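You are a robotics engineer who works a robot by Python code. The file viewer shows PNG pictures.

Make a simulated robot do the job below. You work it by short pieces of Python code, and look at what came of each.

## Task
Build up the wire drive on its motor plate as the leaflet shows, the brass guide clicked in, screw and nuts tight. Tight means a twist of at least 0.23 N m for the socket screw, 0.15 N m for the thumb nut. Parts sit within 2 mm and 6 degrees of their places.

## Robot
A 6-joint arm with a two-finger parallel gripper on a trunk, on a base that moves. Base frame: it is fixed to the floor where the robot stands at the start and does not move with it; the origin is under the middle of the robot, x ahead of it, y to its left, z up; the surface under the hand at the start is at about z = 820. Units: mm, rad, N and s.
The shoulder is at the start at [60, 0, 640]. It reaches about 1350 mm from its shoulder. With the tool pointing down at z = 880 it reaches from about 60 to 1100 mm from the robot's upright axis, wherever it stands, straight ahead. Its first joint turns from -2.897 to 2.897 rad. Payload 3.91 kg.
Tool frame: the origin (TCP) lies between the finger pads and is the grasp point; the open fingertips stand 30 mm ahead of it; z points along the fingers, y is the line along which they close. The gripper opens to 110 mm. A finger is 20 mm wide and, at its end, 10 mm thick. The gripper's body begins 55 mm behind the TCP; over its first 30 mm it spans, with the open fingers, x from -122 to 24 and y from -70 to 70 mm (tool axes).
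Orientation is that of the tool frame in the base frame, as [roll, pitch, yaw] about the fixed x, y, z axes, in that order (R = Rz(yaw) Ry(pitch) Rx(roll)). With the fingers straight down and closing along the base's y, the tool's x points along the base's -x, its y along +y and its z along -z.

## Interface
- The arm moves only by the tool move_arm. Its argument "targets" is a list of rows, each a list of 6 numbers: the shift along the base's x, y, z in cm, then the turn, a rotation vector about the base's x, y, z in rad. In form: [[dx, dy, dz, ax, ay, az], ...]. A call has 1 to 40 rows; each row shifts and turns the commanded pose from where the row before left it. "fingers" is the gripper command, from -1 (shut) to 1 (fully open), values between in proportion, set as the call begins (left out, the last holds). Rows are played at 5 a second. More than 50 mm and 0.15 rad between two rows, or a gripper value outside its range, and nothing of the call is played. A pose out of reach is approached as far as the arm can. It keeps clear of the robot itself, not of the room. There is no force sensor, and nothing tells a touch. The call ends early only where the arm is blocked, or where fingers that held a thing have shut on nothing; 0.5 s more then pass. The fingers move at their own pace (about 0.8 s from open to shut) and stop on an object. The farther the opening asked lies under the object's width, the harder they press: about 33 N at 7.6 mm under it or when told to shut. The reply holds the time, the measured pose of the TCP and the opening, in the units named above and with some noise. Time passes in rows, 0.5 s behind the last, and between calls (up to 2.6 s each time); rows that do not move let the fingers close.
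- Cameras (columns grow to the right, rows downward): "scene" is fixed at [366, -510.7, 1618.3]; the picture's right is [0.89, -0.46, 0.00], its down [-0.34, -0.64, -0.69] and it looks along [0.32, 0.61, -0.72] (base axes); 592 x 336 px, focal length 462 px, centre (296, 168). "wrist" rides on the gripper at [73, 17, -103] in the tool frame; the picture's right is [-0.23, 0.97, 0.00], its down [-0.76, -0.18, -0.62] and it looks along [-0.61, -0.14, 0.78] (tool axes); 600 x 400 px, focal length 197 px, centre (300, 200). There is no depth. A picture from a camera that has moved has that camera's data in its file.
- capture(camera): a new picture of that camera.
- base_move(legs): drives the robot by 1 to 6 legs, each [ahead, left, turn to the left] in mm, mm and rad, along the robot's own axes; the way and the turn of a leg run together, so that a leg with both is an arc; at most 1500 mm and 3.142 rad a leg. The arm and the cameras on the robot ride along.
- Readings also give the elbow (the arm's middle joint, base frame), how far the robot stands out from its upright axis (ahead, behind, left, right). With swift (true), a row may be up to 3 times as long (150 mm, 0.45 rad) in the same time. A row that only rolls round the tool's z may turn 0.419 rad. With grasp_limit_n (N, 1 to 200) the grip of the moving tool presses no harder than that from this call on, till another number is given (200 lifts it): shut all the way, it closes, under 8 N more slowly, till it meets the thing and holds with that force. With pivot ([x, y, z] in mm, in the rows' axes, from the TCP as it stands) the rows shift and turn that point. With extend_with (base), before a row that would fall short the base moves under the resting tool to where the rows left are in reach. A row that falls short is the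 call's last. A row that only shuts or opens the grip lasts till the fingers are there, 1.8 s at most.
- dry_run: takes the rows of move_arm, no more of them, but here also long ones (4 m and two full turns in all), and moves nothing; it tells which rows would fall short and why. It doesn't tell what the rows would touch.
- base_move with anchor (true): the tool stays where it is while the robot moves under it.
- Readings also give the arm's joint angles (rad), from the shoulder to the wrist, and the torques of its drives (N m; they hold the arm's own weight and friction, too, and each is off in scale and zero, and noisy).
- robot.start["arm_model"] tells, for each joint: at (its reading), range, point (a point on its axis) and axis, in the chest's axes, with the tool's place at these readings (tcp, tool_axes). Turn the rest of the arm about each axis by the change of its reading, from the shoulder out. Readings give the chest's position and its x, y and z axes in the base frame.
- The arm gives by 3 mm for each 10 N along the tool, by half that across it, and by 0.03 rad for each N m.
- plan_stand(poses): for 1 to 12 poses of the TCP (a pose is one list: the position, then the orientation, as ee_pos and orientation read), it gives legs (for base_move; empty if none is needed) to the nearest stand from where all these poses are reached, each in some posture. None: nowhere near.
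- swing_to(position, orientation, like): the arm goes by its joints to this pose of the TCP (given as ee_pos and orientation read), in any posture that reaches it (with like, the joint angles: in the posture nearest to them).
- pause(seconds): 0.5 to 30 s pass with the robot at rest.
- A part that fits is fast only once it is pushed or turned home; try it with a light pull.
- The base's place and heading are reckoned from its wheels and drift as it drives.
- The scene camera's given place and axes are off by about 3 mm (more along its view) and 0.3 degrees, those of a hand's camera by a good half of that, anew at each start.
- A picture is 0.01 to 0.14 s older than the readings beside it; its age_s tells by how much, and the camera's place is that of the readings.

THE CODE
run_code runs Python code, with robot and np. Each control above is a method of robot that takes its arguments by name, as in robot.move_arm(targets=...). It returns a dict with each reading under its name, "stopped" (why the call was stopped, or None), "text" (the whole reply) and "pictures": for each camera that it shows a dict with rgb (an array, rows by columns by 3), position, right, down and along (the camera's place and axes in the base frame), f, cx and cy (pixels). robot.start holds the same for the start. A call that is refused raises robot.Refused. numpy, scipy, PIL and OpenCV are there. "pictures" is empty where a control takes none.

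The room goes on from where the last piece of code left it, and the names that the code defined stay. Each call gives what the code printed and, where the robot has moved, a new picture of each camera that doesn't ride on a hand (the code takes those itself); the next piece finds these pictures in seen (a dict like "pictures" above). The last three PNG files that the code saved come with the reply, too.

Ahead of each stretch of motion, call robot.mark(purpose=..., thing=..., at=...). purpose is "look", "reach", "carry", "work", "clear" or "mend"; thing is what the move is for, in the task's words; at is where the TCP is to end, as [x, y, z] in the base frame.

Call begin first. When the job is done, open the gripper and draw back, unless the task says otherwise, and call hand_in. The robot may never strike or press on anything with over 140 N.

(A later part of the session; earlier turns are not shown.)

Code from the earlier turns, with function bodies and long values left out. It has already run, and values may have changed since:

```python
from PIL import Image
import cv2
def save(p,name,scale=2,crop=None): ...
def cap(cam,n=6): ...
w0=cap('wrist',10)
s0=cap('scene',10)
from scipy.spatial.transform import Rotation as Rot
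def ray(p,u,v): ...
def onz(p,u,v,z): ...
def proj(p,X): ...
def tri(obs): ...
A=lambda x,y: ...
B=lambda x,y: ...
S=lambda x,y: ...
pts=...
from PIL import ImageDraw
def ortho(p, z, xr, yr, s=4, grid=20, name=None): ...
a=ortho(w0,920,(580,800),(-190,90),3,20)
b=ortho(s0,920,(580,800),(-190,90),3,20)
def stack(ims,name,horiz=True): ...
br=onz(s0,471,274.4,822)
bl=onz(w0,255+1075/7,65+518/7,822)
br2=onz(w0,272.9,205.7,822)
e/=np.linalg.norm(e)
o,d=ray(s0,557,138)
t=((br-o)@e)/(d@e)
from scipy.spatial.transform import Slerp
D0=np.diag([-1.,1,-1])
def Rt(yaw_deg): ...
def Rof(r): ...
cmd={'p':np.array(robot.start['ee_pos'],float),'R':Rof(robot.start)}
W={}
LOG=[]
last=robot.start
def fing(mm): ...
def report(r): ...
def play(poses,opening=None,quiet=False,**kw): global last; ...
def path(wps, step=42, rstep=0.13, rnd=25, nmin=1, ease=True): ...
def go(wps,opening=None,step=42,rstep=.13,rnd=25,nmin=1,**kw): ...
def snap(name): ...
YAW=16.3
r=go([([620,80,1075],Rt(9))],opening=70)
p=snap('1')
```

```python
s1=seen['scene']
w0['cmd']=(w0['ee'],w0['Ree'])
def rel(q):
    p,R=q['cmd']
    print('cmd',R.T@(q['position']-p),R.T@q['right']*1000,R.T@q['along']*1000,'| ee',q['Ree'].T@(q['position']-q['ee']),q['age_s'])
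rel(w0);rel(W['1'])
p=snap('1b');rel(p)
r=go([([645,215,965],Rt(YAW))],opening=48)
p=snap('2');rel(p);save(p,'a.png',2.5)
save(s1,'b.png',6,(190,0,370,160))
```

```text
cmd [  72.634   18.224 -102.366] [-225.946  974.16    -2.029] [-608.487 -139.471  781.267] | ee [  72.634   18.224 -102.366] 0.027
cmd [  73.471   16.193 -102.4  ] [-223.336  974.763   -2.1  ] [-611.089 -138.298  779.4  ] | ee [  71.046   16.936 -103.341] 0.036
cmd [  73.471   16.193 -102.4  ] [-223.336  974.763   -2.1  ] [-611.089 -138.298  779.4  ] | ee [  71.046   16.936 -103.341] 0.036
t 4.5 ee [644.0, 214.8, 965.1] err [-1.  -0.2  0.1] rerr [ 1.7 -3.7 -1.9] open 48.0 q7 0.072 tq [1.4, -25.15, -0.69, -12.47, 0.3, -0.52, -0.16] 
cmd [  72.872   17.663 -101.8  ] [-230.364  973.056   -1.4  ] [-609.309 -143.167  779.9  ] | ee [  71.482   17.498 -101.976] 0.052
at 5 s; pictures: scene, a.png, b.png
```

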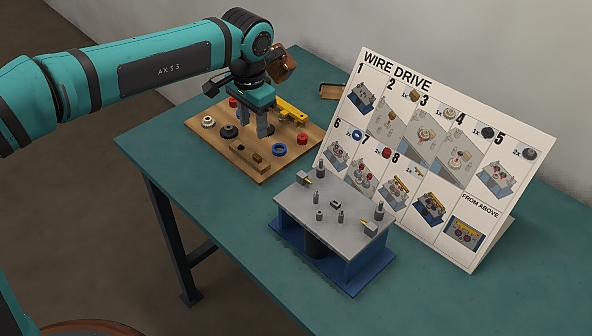

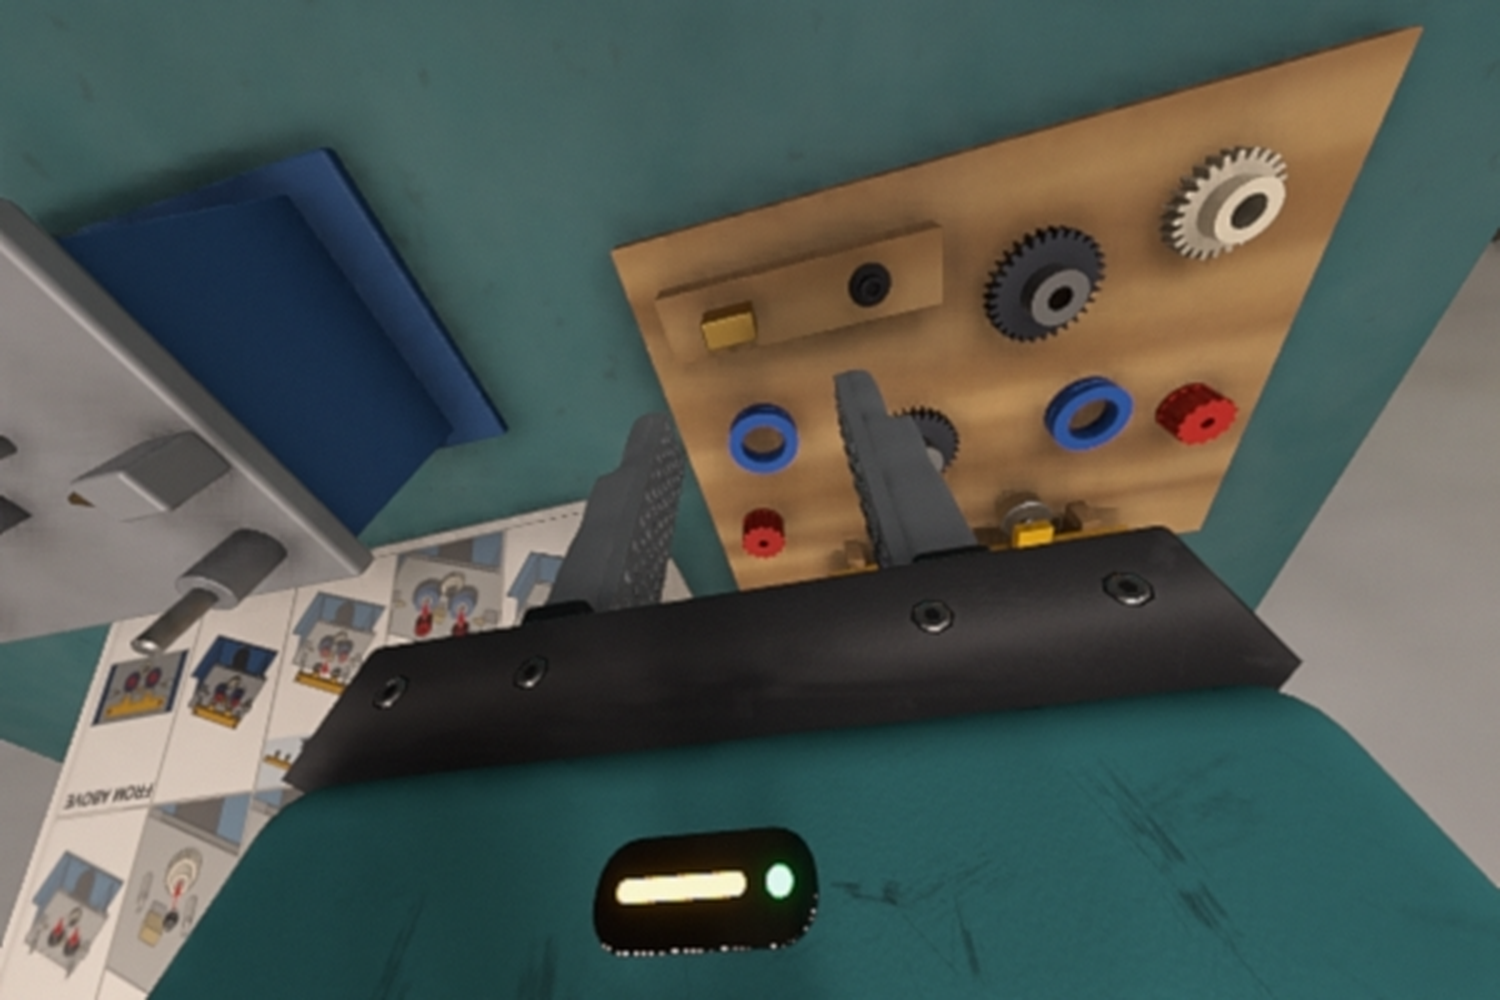

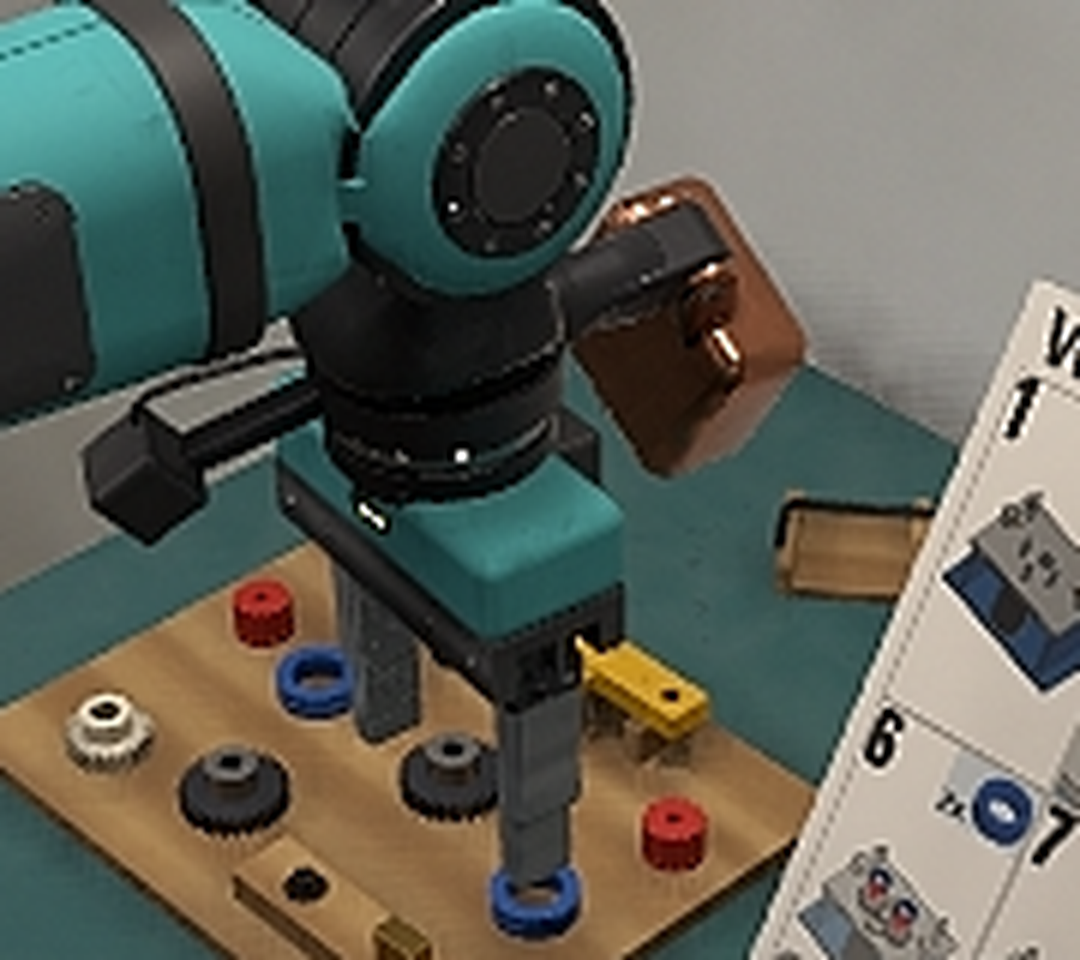

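```python
def zoom(p,crop,s=8,name=None,grid=10,gamma=1.0,lines=None,pts=None):
    x0,y0,x1,y1=[int(round(c)) for c in crop]
    a=p['rgb']
    if gamma!=1: a=(255*(a/255.)**gamma).astype(np.uint8)
    im=Image.fromarray(a).crop((x0,y0,x1,y1)).resize((int((x1-x0)*s),int((y1-y0)*s)),Image.BICUBIC)
    d=ImageDraw.Draw(im,'RGBA')
    if grid:
        for x in range(-(-x0//grid)*grid,x1,grid):
            d.line([((x-x0)*s,0),((x-x0)*s,8)],fill=(255,255,0,255));d.text(((x-x0)*s+2,8),str(x),fill=(255,255,0))
        for y in range(-(-y0//grid)*grid,y1,grid):
            d.line([(0,(y-y0)*s),(8,(y-y0)*s)],fill=(255,255,0,255));d.text((10,(y-y0)*s),str(y),fill=(255,255,0))
    for l in lines or []:
        d.line([((u-x0)*s,(v-y0)*s) for u,v in l],fill=(0,255,0,170))
    if pts is not None:
        for u,v in pts: d.ellipse([(u-x0)*s-1.3,(v-y0)*s-1.3,(u-x0)*s+1.3,(v-y0)*s+1.3],fill=(255,0,255,255))
    if name: im.save(name)
    return im
zoom(W['1'],(340,0,590,200),6,'a.png')
zoom(W['2'],(235,80,405,240),8,'b.png')
zoom(W['2'],(385,0,580,225),6,'c.png')
```

```text
at 5 s; pictures: a.png, b.png, c.png
```

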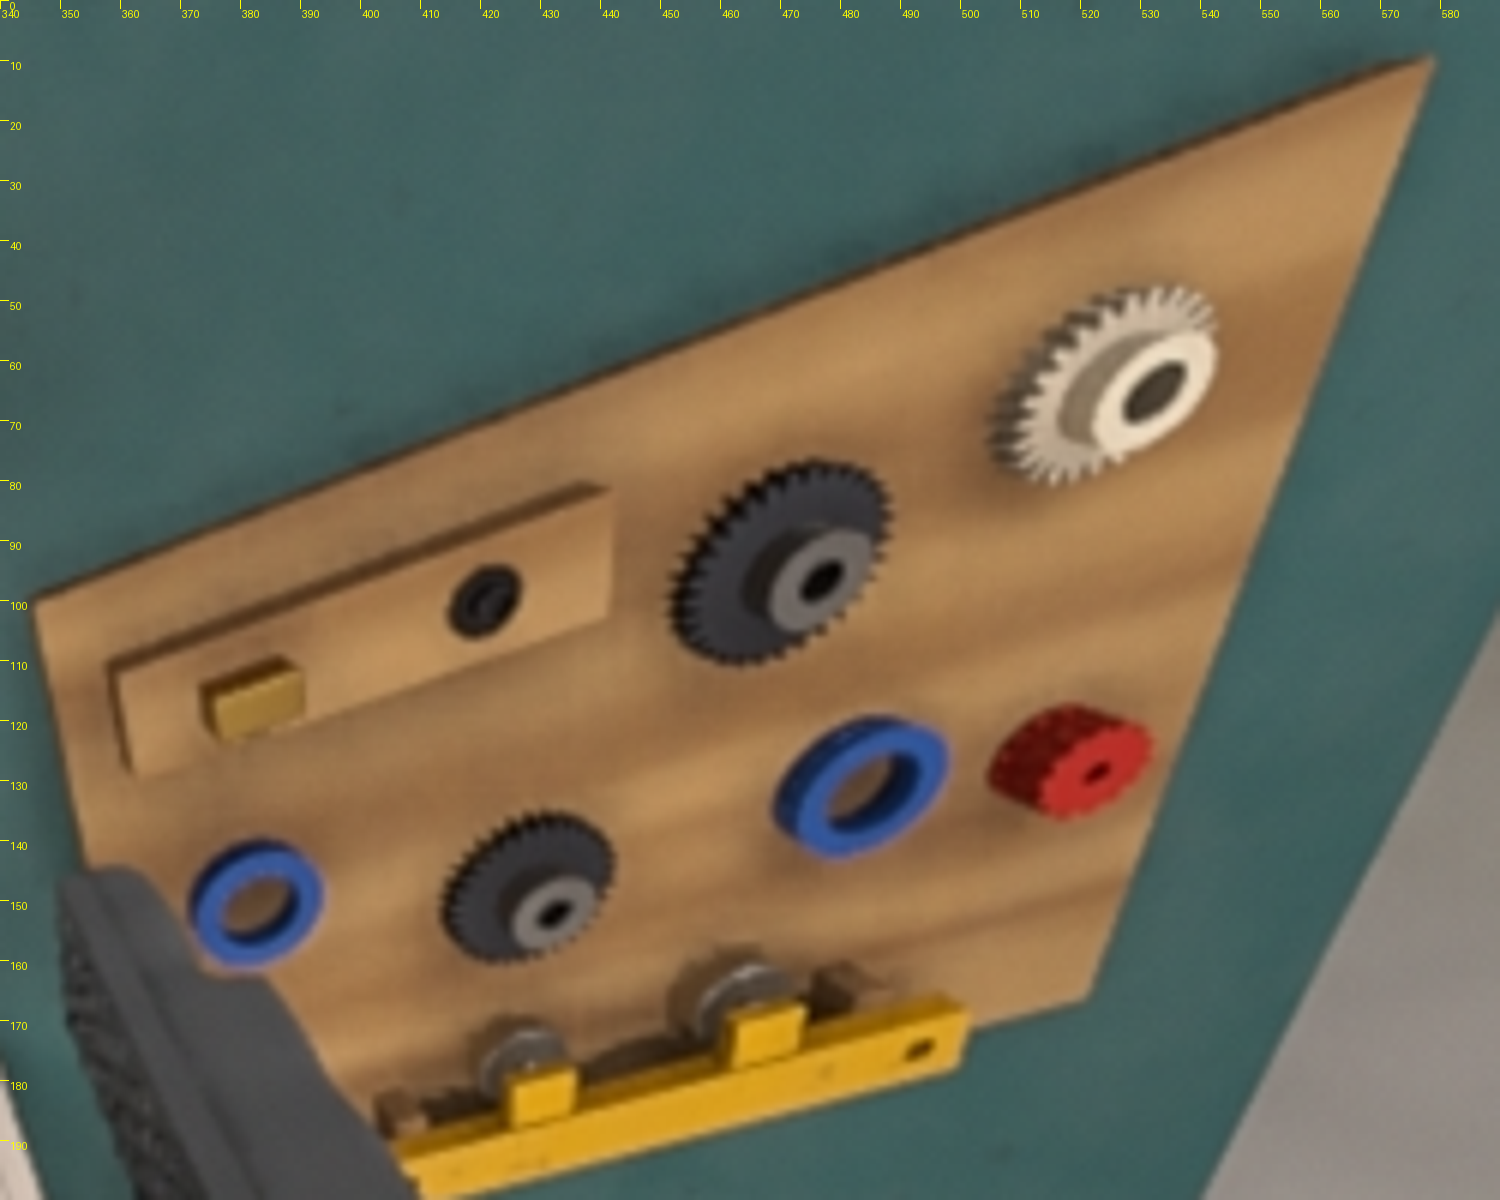

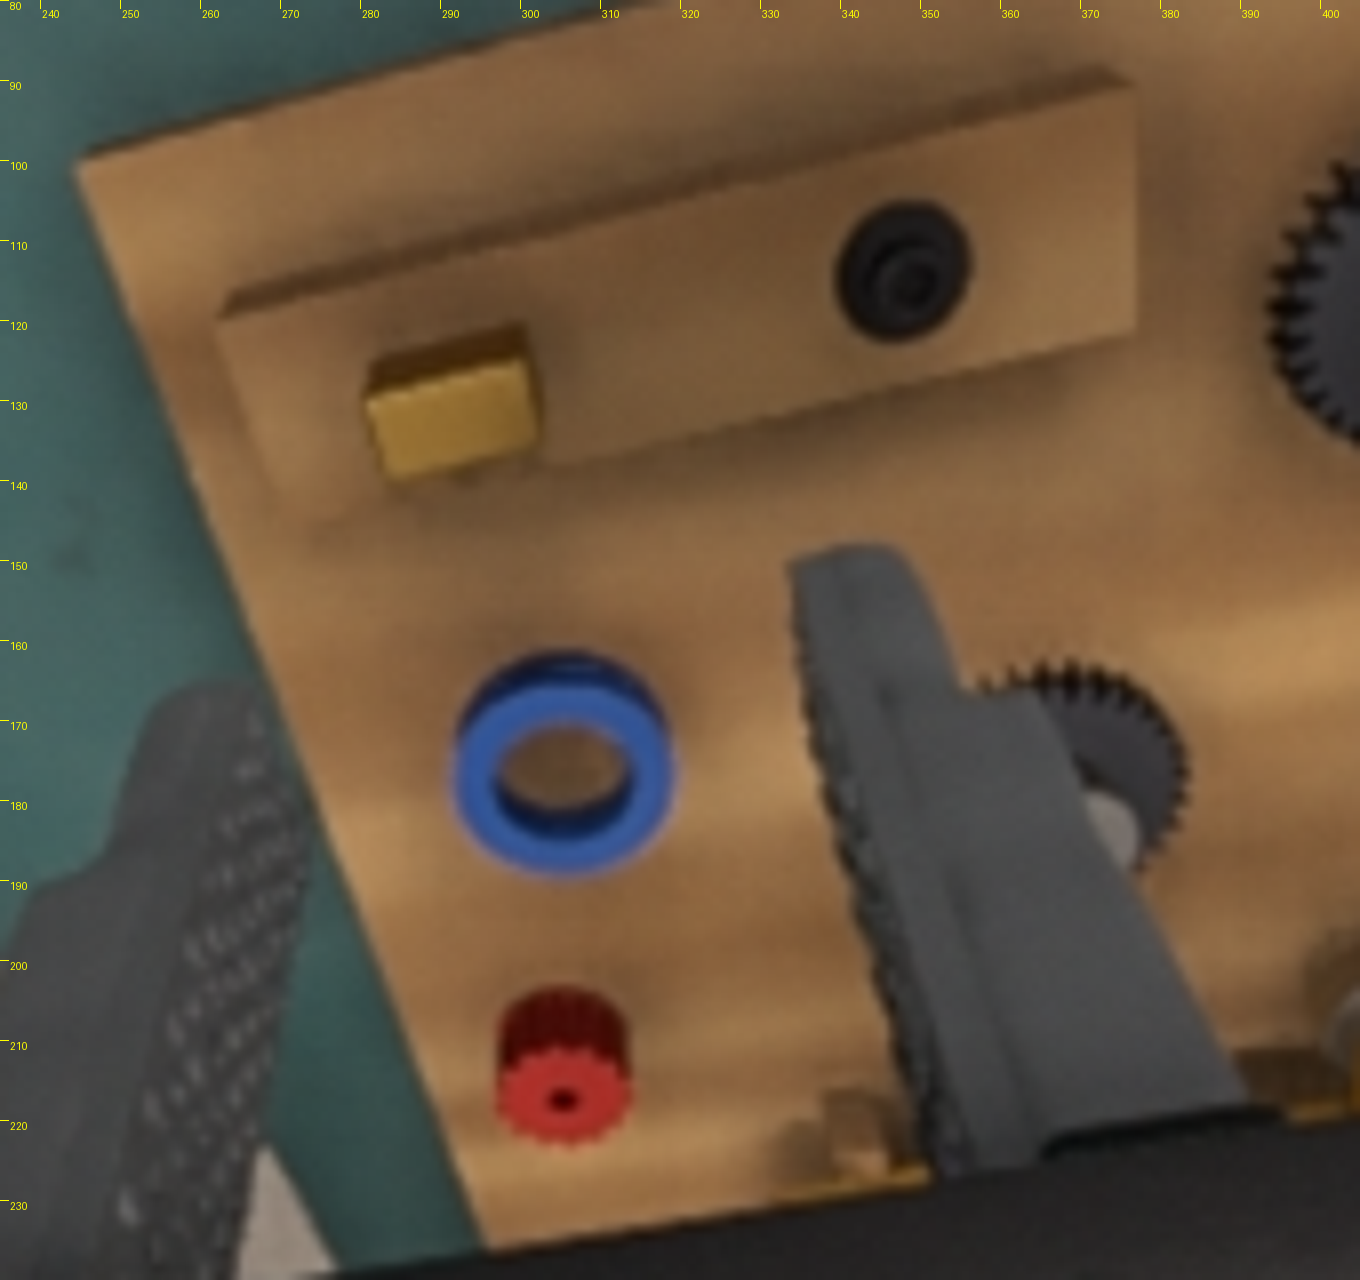

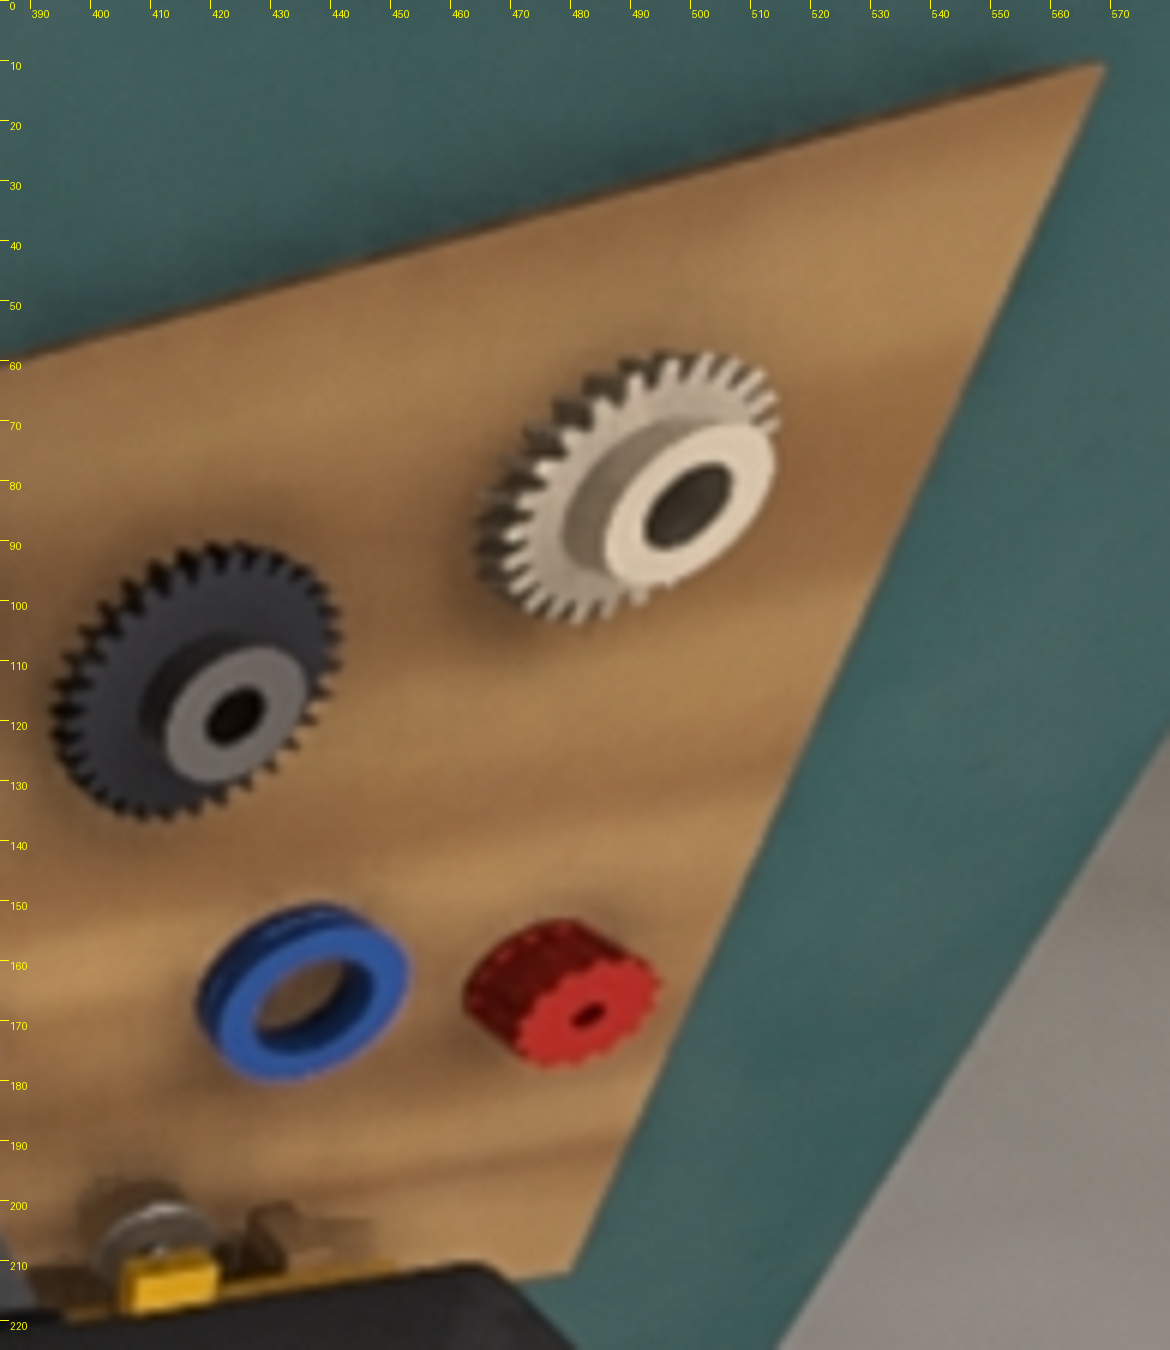

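```python
A0=lambda x,y:('0',400+x/6,y/6)
B0=lambda x,y:('0',255+x/7,65+y/7)
A1=lambda x,y:('1',340+x/6,y/6)
B2=lambda x,y:('2',235+x/8,80+y/8)
C2=lambda x,y:('2',385+x/6,y/6)
F=lambda n,x,y:(n,x/2.5,y/2.5)
def blob(o,rad,dark=True):
    n,u,v=o;g=W[n]['rgb'].astype(float).max(2)
    for _ in range(4):
        t=np.arange(-rad,rad+.01,.2);U,V=np.meshgrid(u+t,v+t)
        a=cv2.remap(g.astype(np.float32),(U-.5).astype(np.float32),(V-.5).astype(np.float32),cv2.INTER_CUBIC)
        c=a[len(t)//2,len(t)//2];th=(c+np.percentile(a,70))/2
        m=(a<th).astype(np.uint8);_,lab=cv2.connectedComponents(m);m=lab==lab[len(t)//2,len(t)//2]
        u,v=U[m].mean(),V[m].mean()
    return (n,u,v)
OBS={'white':[blob(A0(1083,110),7),blob(A1(1154,393),8),blob(C2(688,507),10)],
'gearA':[blob(A0(795,316),5),blob(A1(822,580),6),blob(C2(236,716),8)],
'gearB':[blob(A0(567,637),4),blob(A1(554,913),5)],
'nutA':[blob(A0(1058,433),4),blob(A1(1097,772),4),blob(C2(588,1015),5)],
'nutB':[blob(A0(282,850),3),blob(B2(564,1099),4)],
'barL':[blob(A0(911,705),4),blob(A1(919,1049),4)],
'trayc':[A0(112,463),A1(35,603),B2(73,166)],
'trayc2':[A1(1436,56),C2(1107,62)],
'trayc3':[A0(1068,641),A1(1089,998),C2(570,1272)],
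'guide':[A0(320,503),A1(260,703),B2(451,420)],
'rackc':[A0(612,279),A1(612,487),B2(1136,84)],
}
for k,o in OBS.items(): print(k,*tri([(W[n],u,v) for n,u,v in o]))
zoom(W['1'],(115,75,315,245),7,'a.png')
zoom(W['2'],(0,50,215,275),6,'b.png')
```

```text
white [589.94  391.084 864.99 ] [array([-1.2,  0.5]), array([ 1.7, -0.1]), array([-0.5, -0.4])]
gearA [624.544 339.43  861.467] [array([-0.8,  0.1]), array([ 1.4, -0.1]), array([-0.7,  0.2])]
gearB [704.112 296.425 872.468] [array([-0.3, -0.3]), array([0.2, 0.4])]
nutA [680.068 442.294 855.571] [array([-1.2,  0.1]), array([1.3, 0.1]), array([-0.1,  0.2])]
nutB [774.251 230.84  854.373] [array([-0.2, -0.2]), array([0.2, 0.4])]
barL [757.735 424.5   871.429] [array([-1. , -0.1]), array([0.9, 0.4])]
trayc [622.475 154.054 835.76 ] [array([-0.5, -0.2]), array([0.8, 0.2]), array([-0.4,  0.3])]
trayc2 [536.752 442.915 831.274] [array([ 1. , -0.3]), array([-1.5,  0.4])]
trayc3 [762.359 503.696 839.447] [array([-1.2,  0.2]), array([ 1., -0.]), array([0.2, 0.2])]
guide [642.466 206.289 867.494] [array([-0.6, -0.2]), array([1. , 0.2]), array([-0.4,  0.2])]
rackc [602.599 286.759 853.369] [array([-1.1, -0. ]), array([1.9, 0.1]), array([-1. ,  0.1])]
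at 5 s; pictures: a.png, b.png
```

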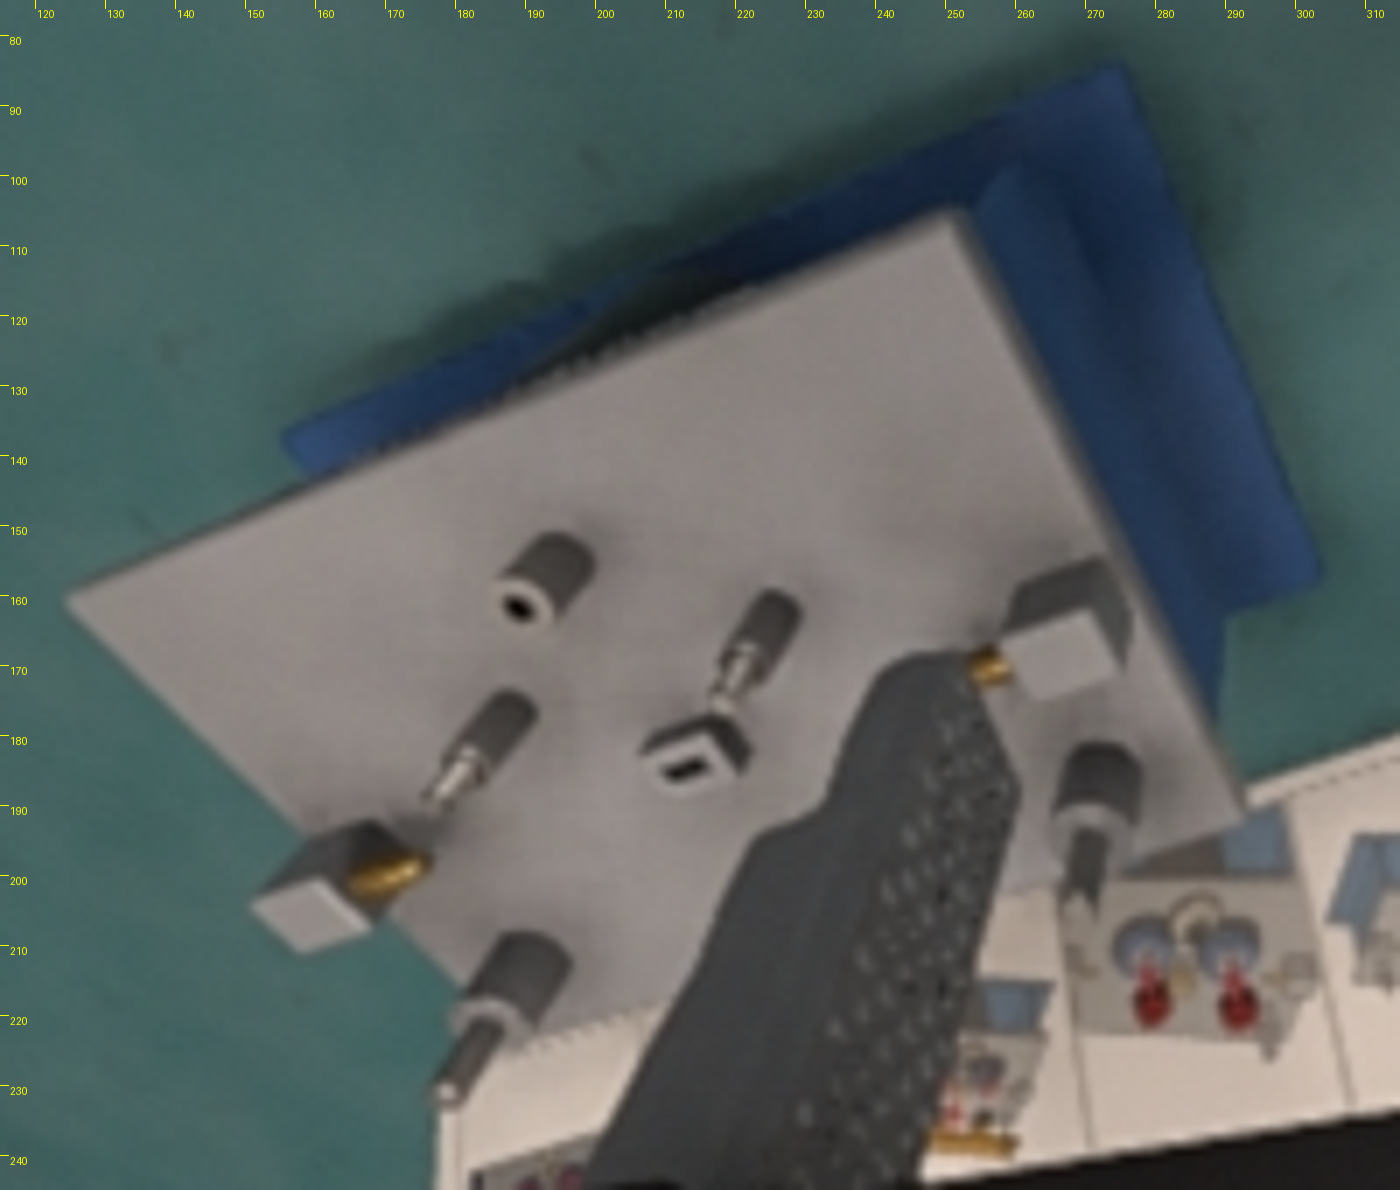

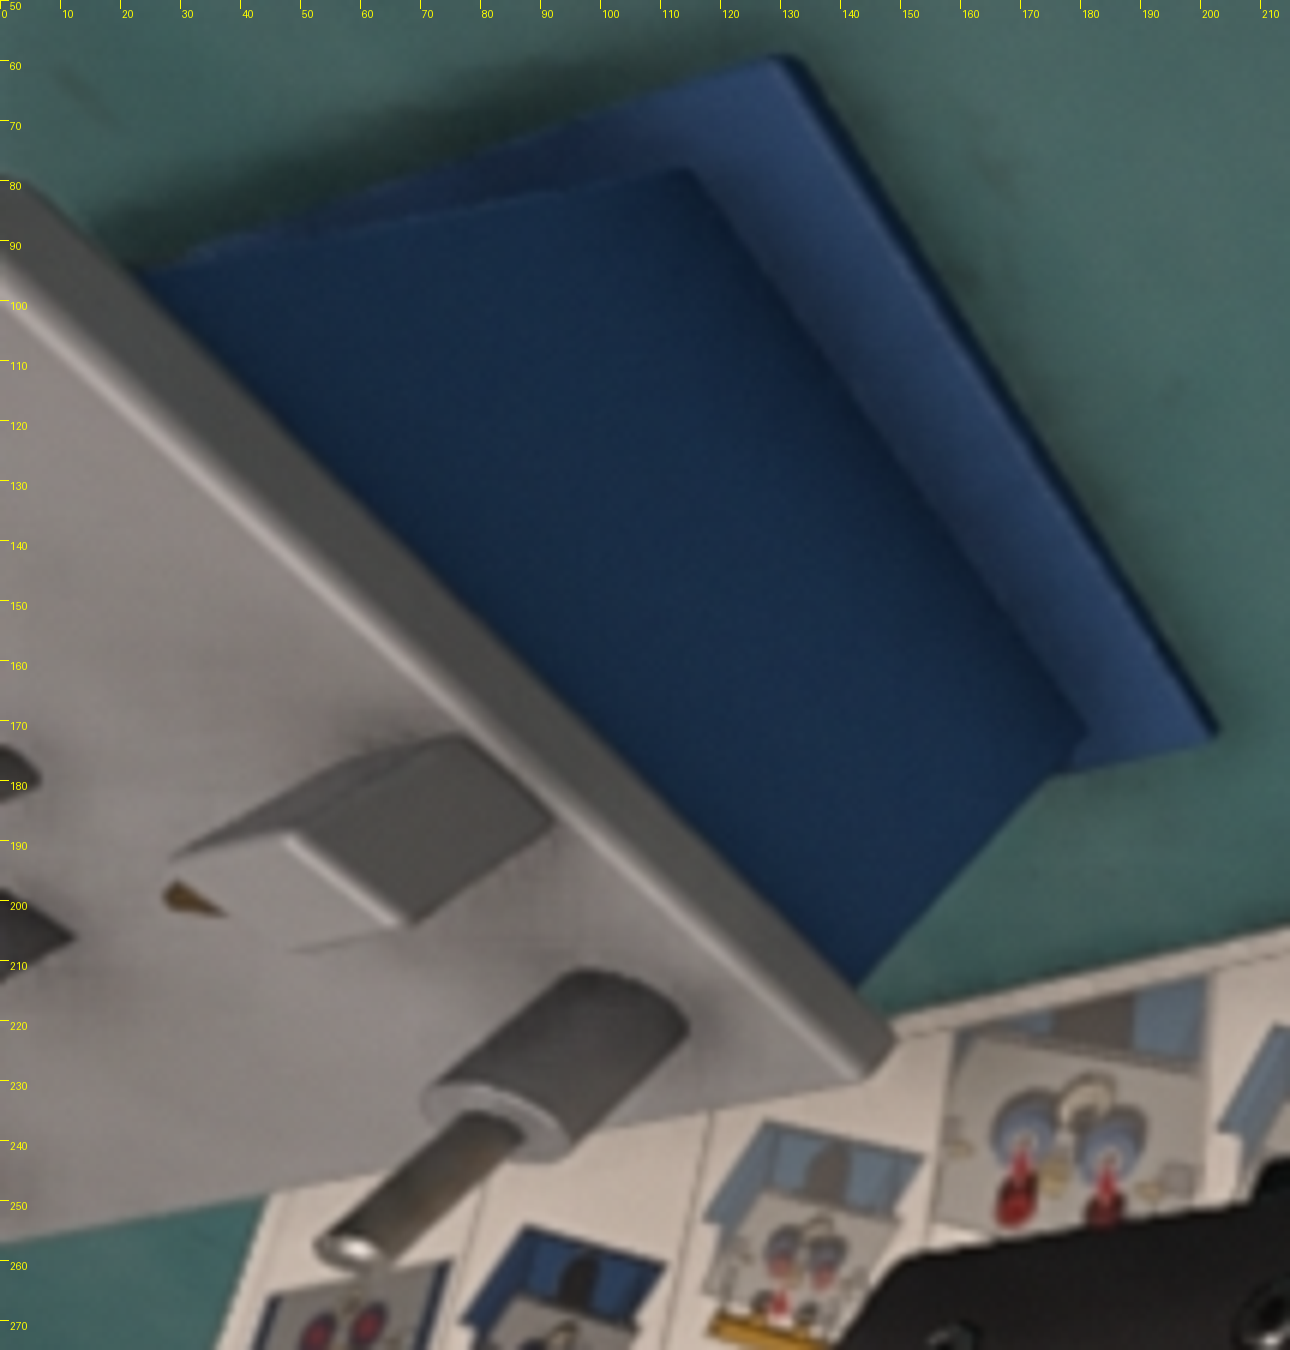

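```python
from scipy.optimize import least_squares
D1=lambda x,y:('1',115+x/7,75+y/7)
E2=lambda x,y:('2',x/6,50+y/6)
W['s']=s1
Ss=lambda x,y:('s',170+x/5,60+y/5)
OBS.update({'shaft':[blob(B0(471,493),3),blob(D1(519,608),3),blob(Ss(747,762),2.5)],
'socket':[blob(B0(535,613),3),blob(D1(683,768),4)],
'plate_nl':[B0(787,163),D1(953,217),Ss(516,692)],'plate_nr':[B0(111,556),D1(63,602),Ss(897,1001)],
'plate_fl':[D1(1243,820),E2(865,1079)],
'base_nl':[B0(753,64),D1(1122,60),E2(780,52),Ss(492,820)],'base_nr':[B0(98,463),D1(279,436),Ss(915,1183)],'base_fl':[D1(1323,581),E2(1214,741)],
'postR':[B0(371,880),D1(447,1095),Ss(1057,708)],'postL':[D1(1079,912),E2(352,1251)],
'studL':[B0(630,533),D1(722,704),Ss(733,653)],'studR':[B0(405,646),D1(437,798),Ss(858,753)]})
for k,o in {'white':Ss(187,292),'gearA':Ss(292,334),'gearB':Ss(478,322),'nutA':Ss(320,198),'nutB':Ss(661,381)}.items(): OBS[k].append(blob(o,3.5 if k=='white' else 2.5))
OBS['trayc']+=[Ss(450,617)];OBS['trayc2']+=[Ss(68,313)];OBS['trayc3']+=[Ss(415,119)]
def camR(p): 
    M=np.stack([p['right'],p['down'],p['along']],1);U,_,Vt=np.linalg.svd(M);return U@Vt
for n,p in W.items():
    if 'gp' not in p: p['gp']=np.array(p['position'],float);p['gR']=camR(p)
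def setcam(p,pos,R): p['position']=np.array(pos,float);p['right'],p['down'],p['along']=R[:,0].copy(),R[:,1].copy(),R[:,2].copy()
names=['0','1','2','s'];keys=list(OBS)
X0=np.array([tri([(W[n],u,v) for n,u,v in OBS[k]])[0] for k in keys])
def res(x,show=False):
    out=[];H=x[:6];k1=x[6]
    for i,n in enumerate(names):
        d=x[7+6*i:13+6*i];p=W[n];h=H if n!='s' else np.zeros(6)
        setcam(p,p['gp']+p['gR']@(h[:3]+d[:3]),p['gR']@Rot.from_rotvec((h[3:]+d[3:])/1000).as_matrix())
        out+=list(d/([.7]*3+[2.]*3 if n!='s' else [3,3,6,5,5,5]))
    out+=list(H/[1.7,1.7,3,3,3,3]);out.append(k1/.01)
    X=x[7+6*len(names):].reshape(-1,3)
    for k,XX in zip(keys,X):
        e=[]
        for n,u,v in OBS[k]:
            q=proj(W[n],XX)
            if n!='s': c=np.array([300,200]);q=c+(q-c)*(1+k1*np.sum((q-c)**2)/196.7**2)
            e+=list(q-[u,v])
        out+=list(np.array(e)/.25)
        if show: print(k,XX,np.round(e,1))
    if show: print(x[:7],x[7:7+6*len(names)].reshape(-1,6))
    return np.array(out)
sol=least_squares(res,np.r_[np.zeros(7+6*len(names)),X0.ravel()],loss='soft_l1',x_scale='jac');res(sol.x,True);
```

```text
white [591.292 398.398 855.531] [-0.   0.1  0.   0.   0.  -0.1  0.2  0.1]
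gearA [625.759 341.913 856.273] [ 0.  -0.   0.1 -0.1 -0.1  0.1  0.1  0.1]
gearB [711.309 307.033 856.453] [-0.1  0.1  0.  -0.1 -0.  -0.1]
nutA [681.548 444.966 851.455] [ 0.1 -0.  -0.  -0.  -0.   0.   0.2  0.1]
nutB [775.596 230.243 851.634] [ 0.  -0.  -0.  -0.1  0.1 -0.1]
barL [761.427 430.048 864.701] [ 0.  0. -0. -0.]
trayc [623.196 153.535 833.036] [-0.1 -0.2 -0.1  0.5  0.  -0.  -0.4 -0. ]
trayc2 [537.004 441.133 832.035] [-0.  -0.1 -0.   0.  -0.  -0.2]
trayc3 [764.134 505.865 836.102] [ 0.   0.3 -0.1 -0.2  0.1  0.1 -0.2  0. ]
guide [643.224 206.079 865.057] [-0.  -0.1  0.   0.5  0.  -0.1]
rackc [603.36  287.996 849.142] [-0.3 -0.2  0.7  0.3 -0.1 -0.1]
shaft [652.822 -62.439 952.489] [-0.1  0.   0.  -0.2  0.1 -0.2]
socket [695.147 -49.603 943.747] [ 0.  0. -0. -0.]
plate_nl [598.708  24.827 929.763] [-0.4  0.2  0.1 -0.  -0.2 -0.1]
plate_nr [ 655.176 -164.691  931.561] [ 0.1 -0.1 -0.  -0.1  0.3 -0.1]
plate_fl [727.118  61.245 929.097] [ 0.1  0.2 -0.  -0.1]
base_nl [592.557  43.888 826.434] [ 0.5 -0.3 -0.1  0.2 -0.   0.1 -0.2  0.3]
base_nr [ 660.309 -183.931  829.306] [-0.  0.  0. -0.  0. -0.]
base_fl [722.011  81.463 826.224] [ 0.   0.2 -0.  -0.1]
postR [ 752.301 -110.396  976.779] [ 0.1  0.3 -0.   0.1 -0.2  0.3]
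postL [710.4    32.386 975.778] [-0.1 -0.9  0.   0.2]
studL [666.704 -25.02  966.968] [-0.1  0.2  0.  -0.1 -0.1 -0. ]
studR [684.496 -86.524 964.929] [ 0.1 -0.4 -0.1  0.1  0.2  0. ]
[-0.525 -0.683  0.885 -0.825  0.087 -0.296  0.   ] [[-0.378 -0.115  0.356  0.132 -1.574 -0.309]
 [ 0.494 -0.227 -0.637 -0.318  0.708  1.742]
 [-0.16   0.233  0.209 -0.172  0.638 -1.385]
 [ 1.224 -4.997 -0.733  0.393  1.178  1.653]]
at 5 s; pictures: none, as the robot has not moved
```

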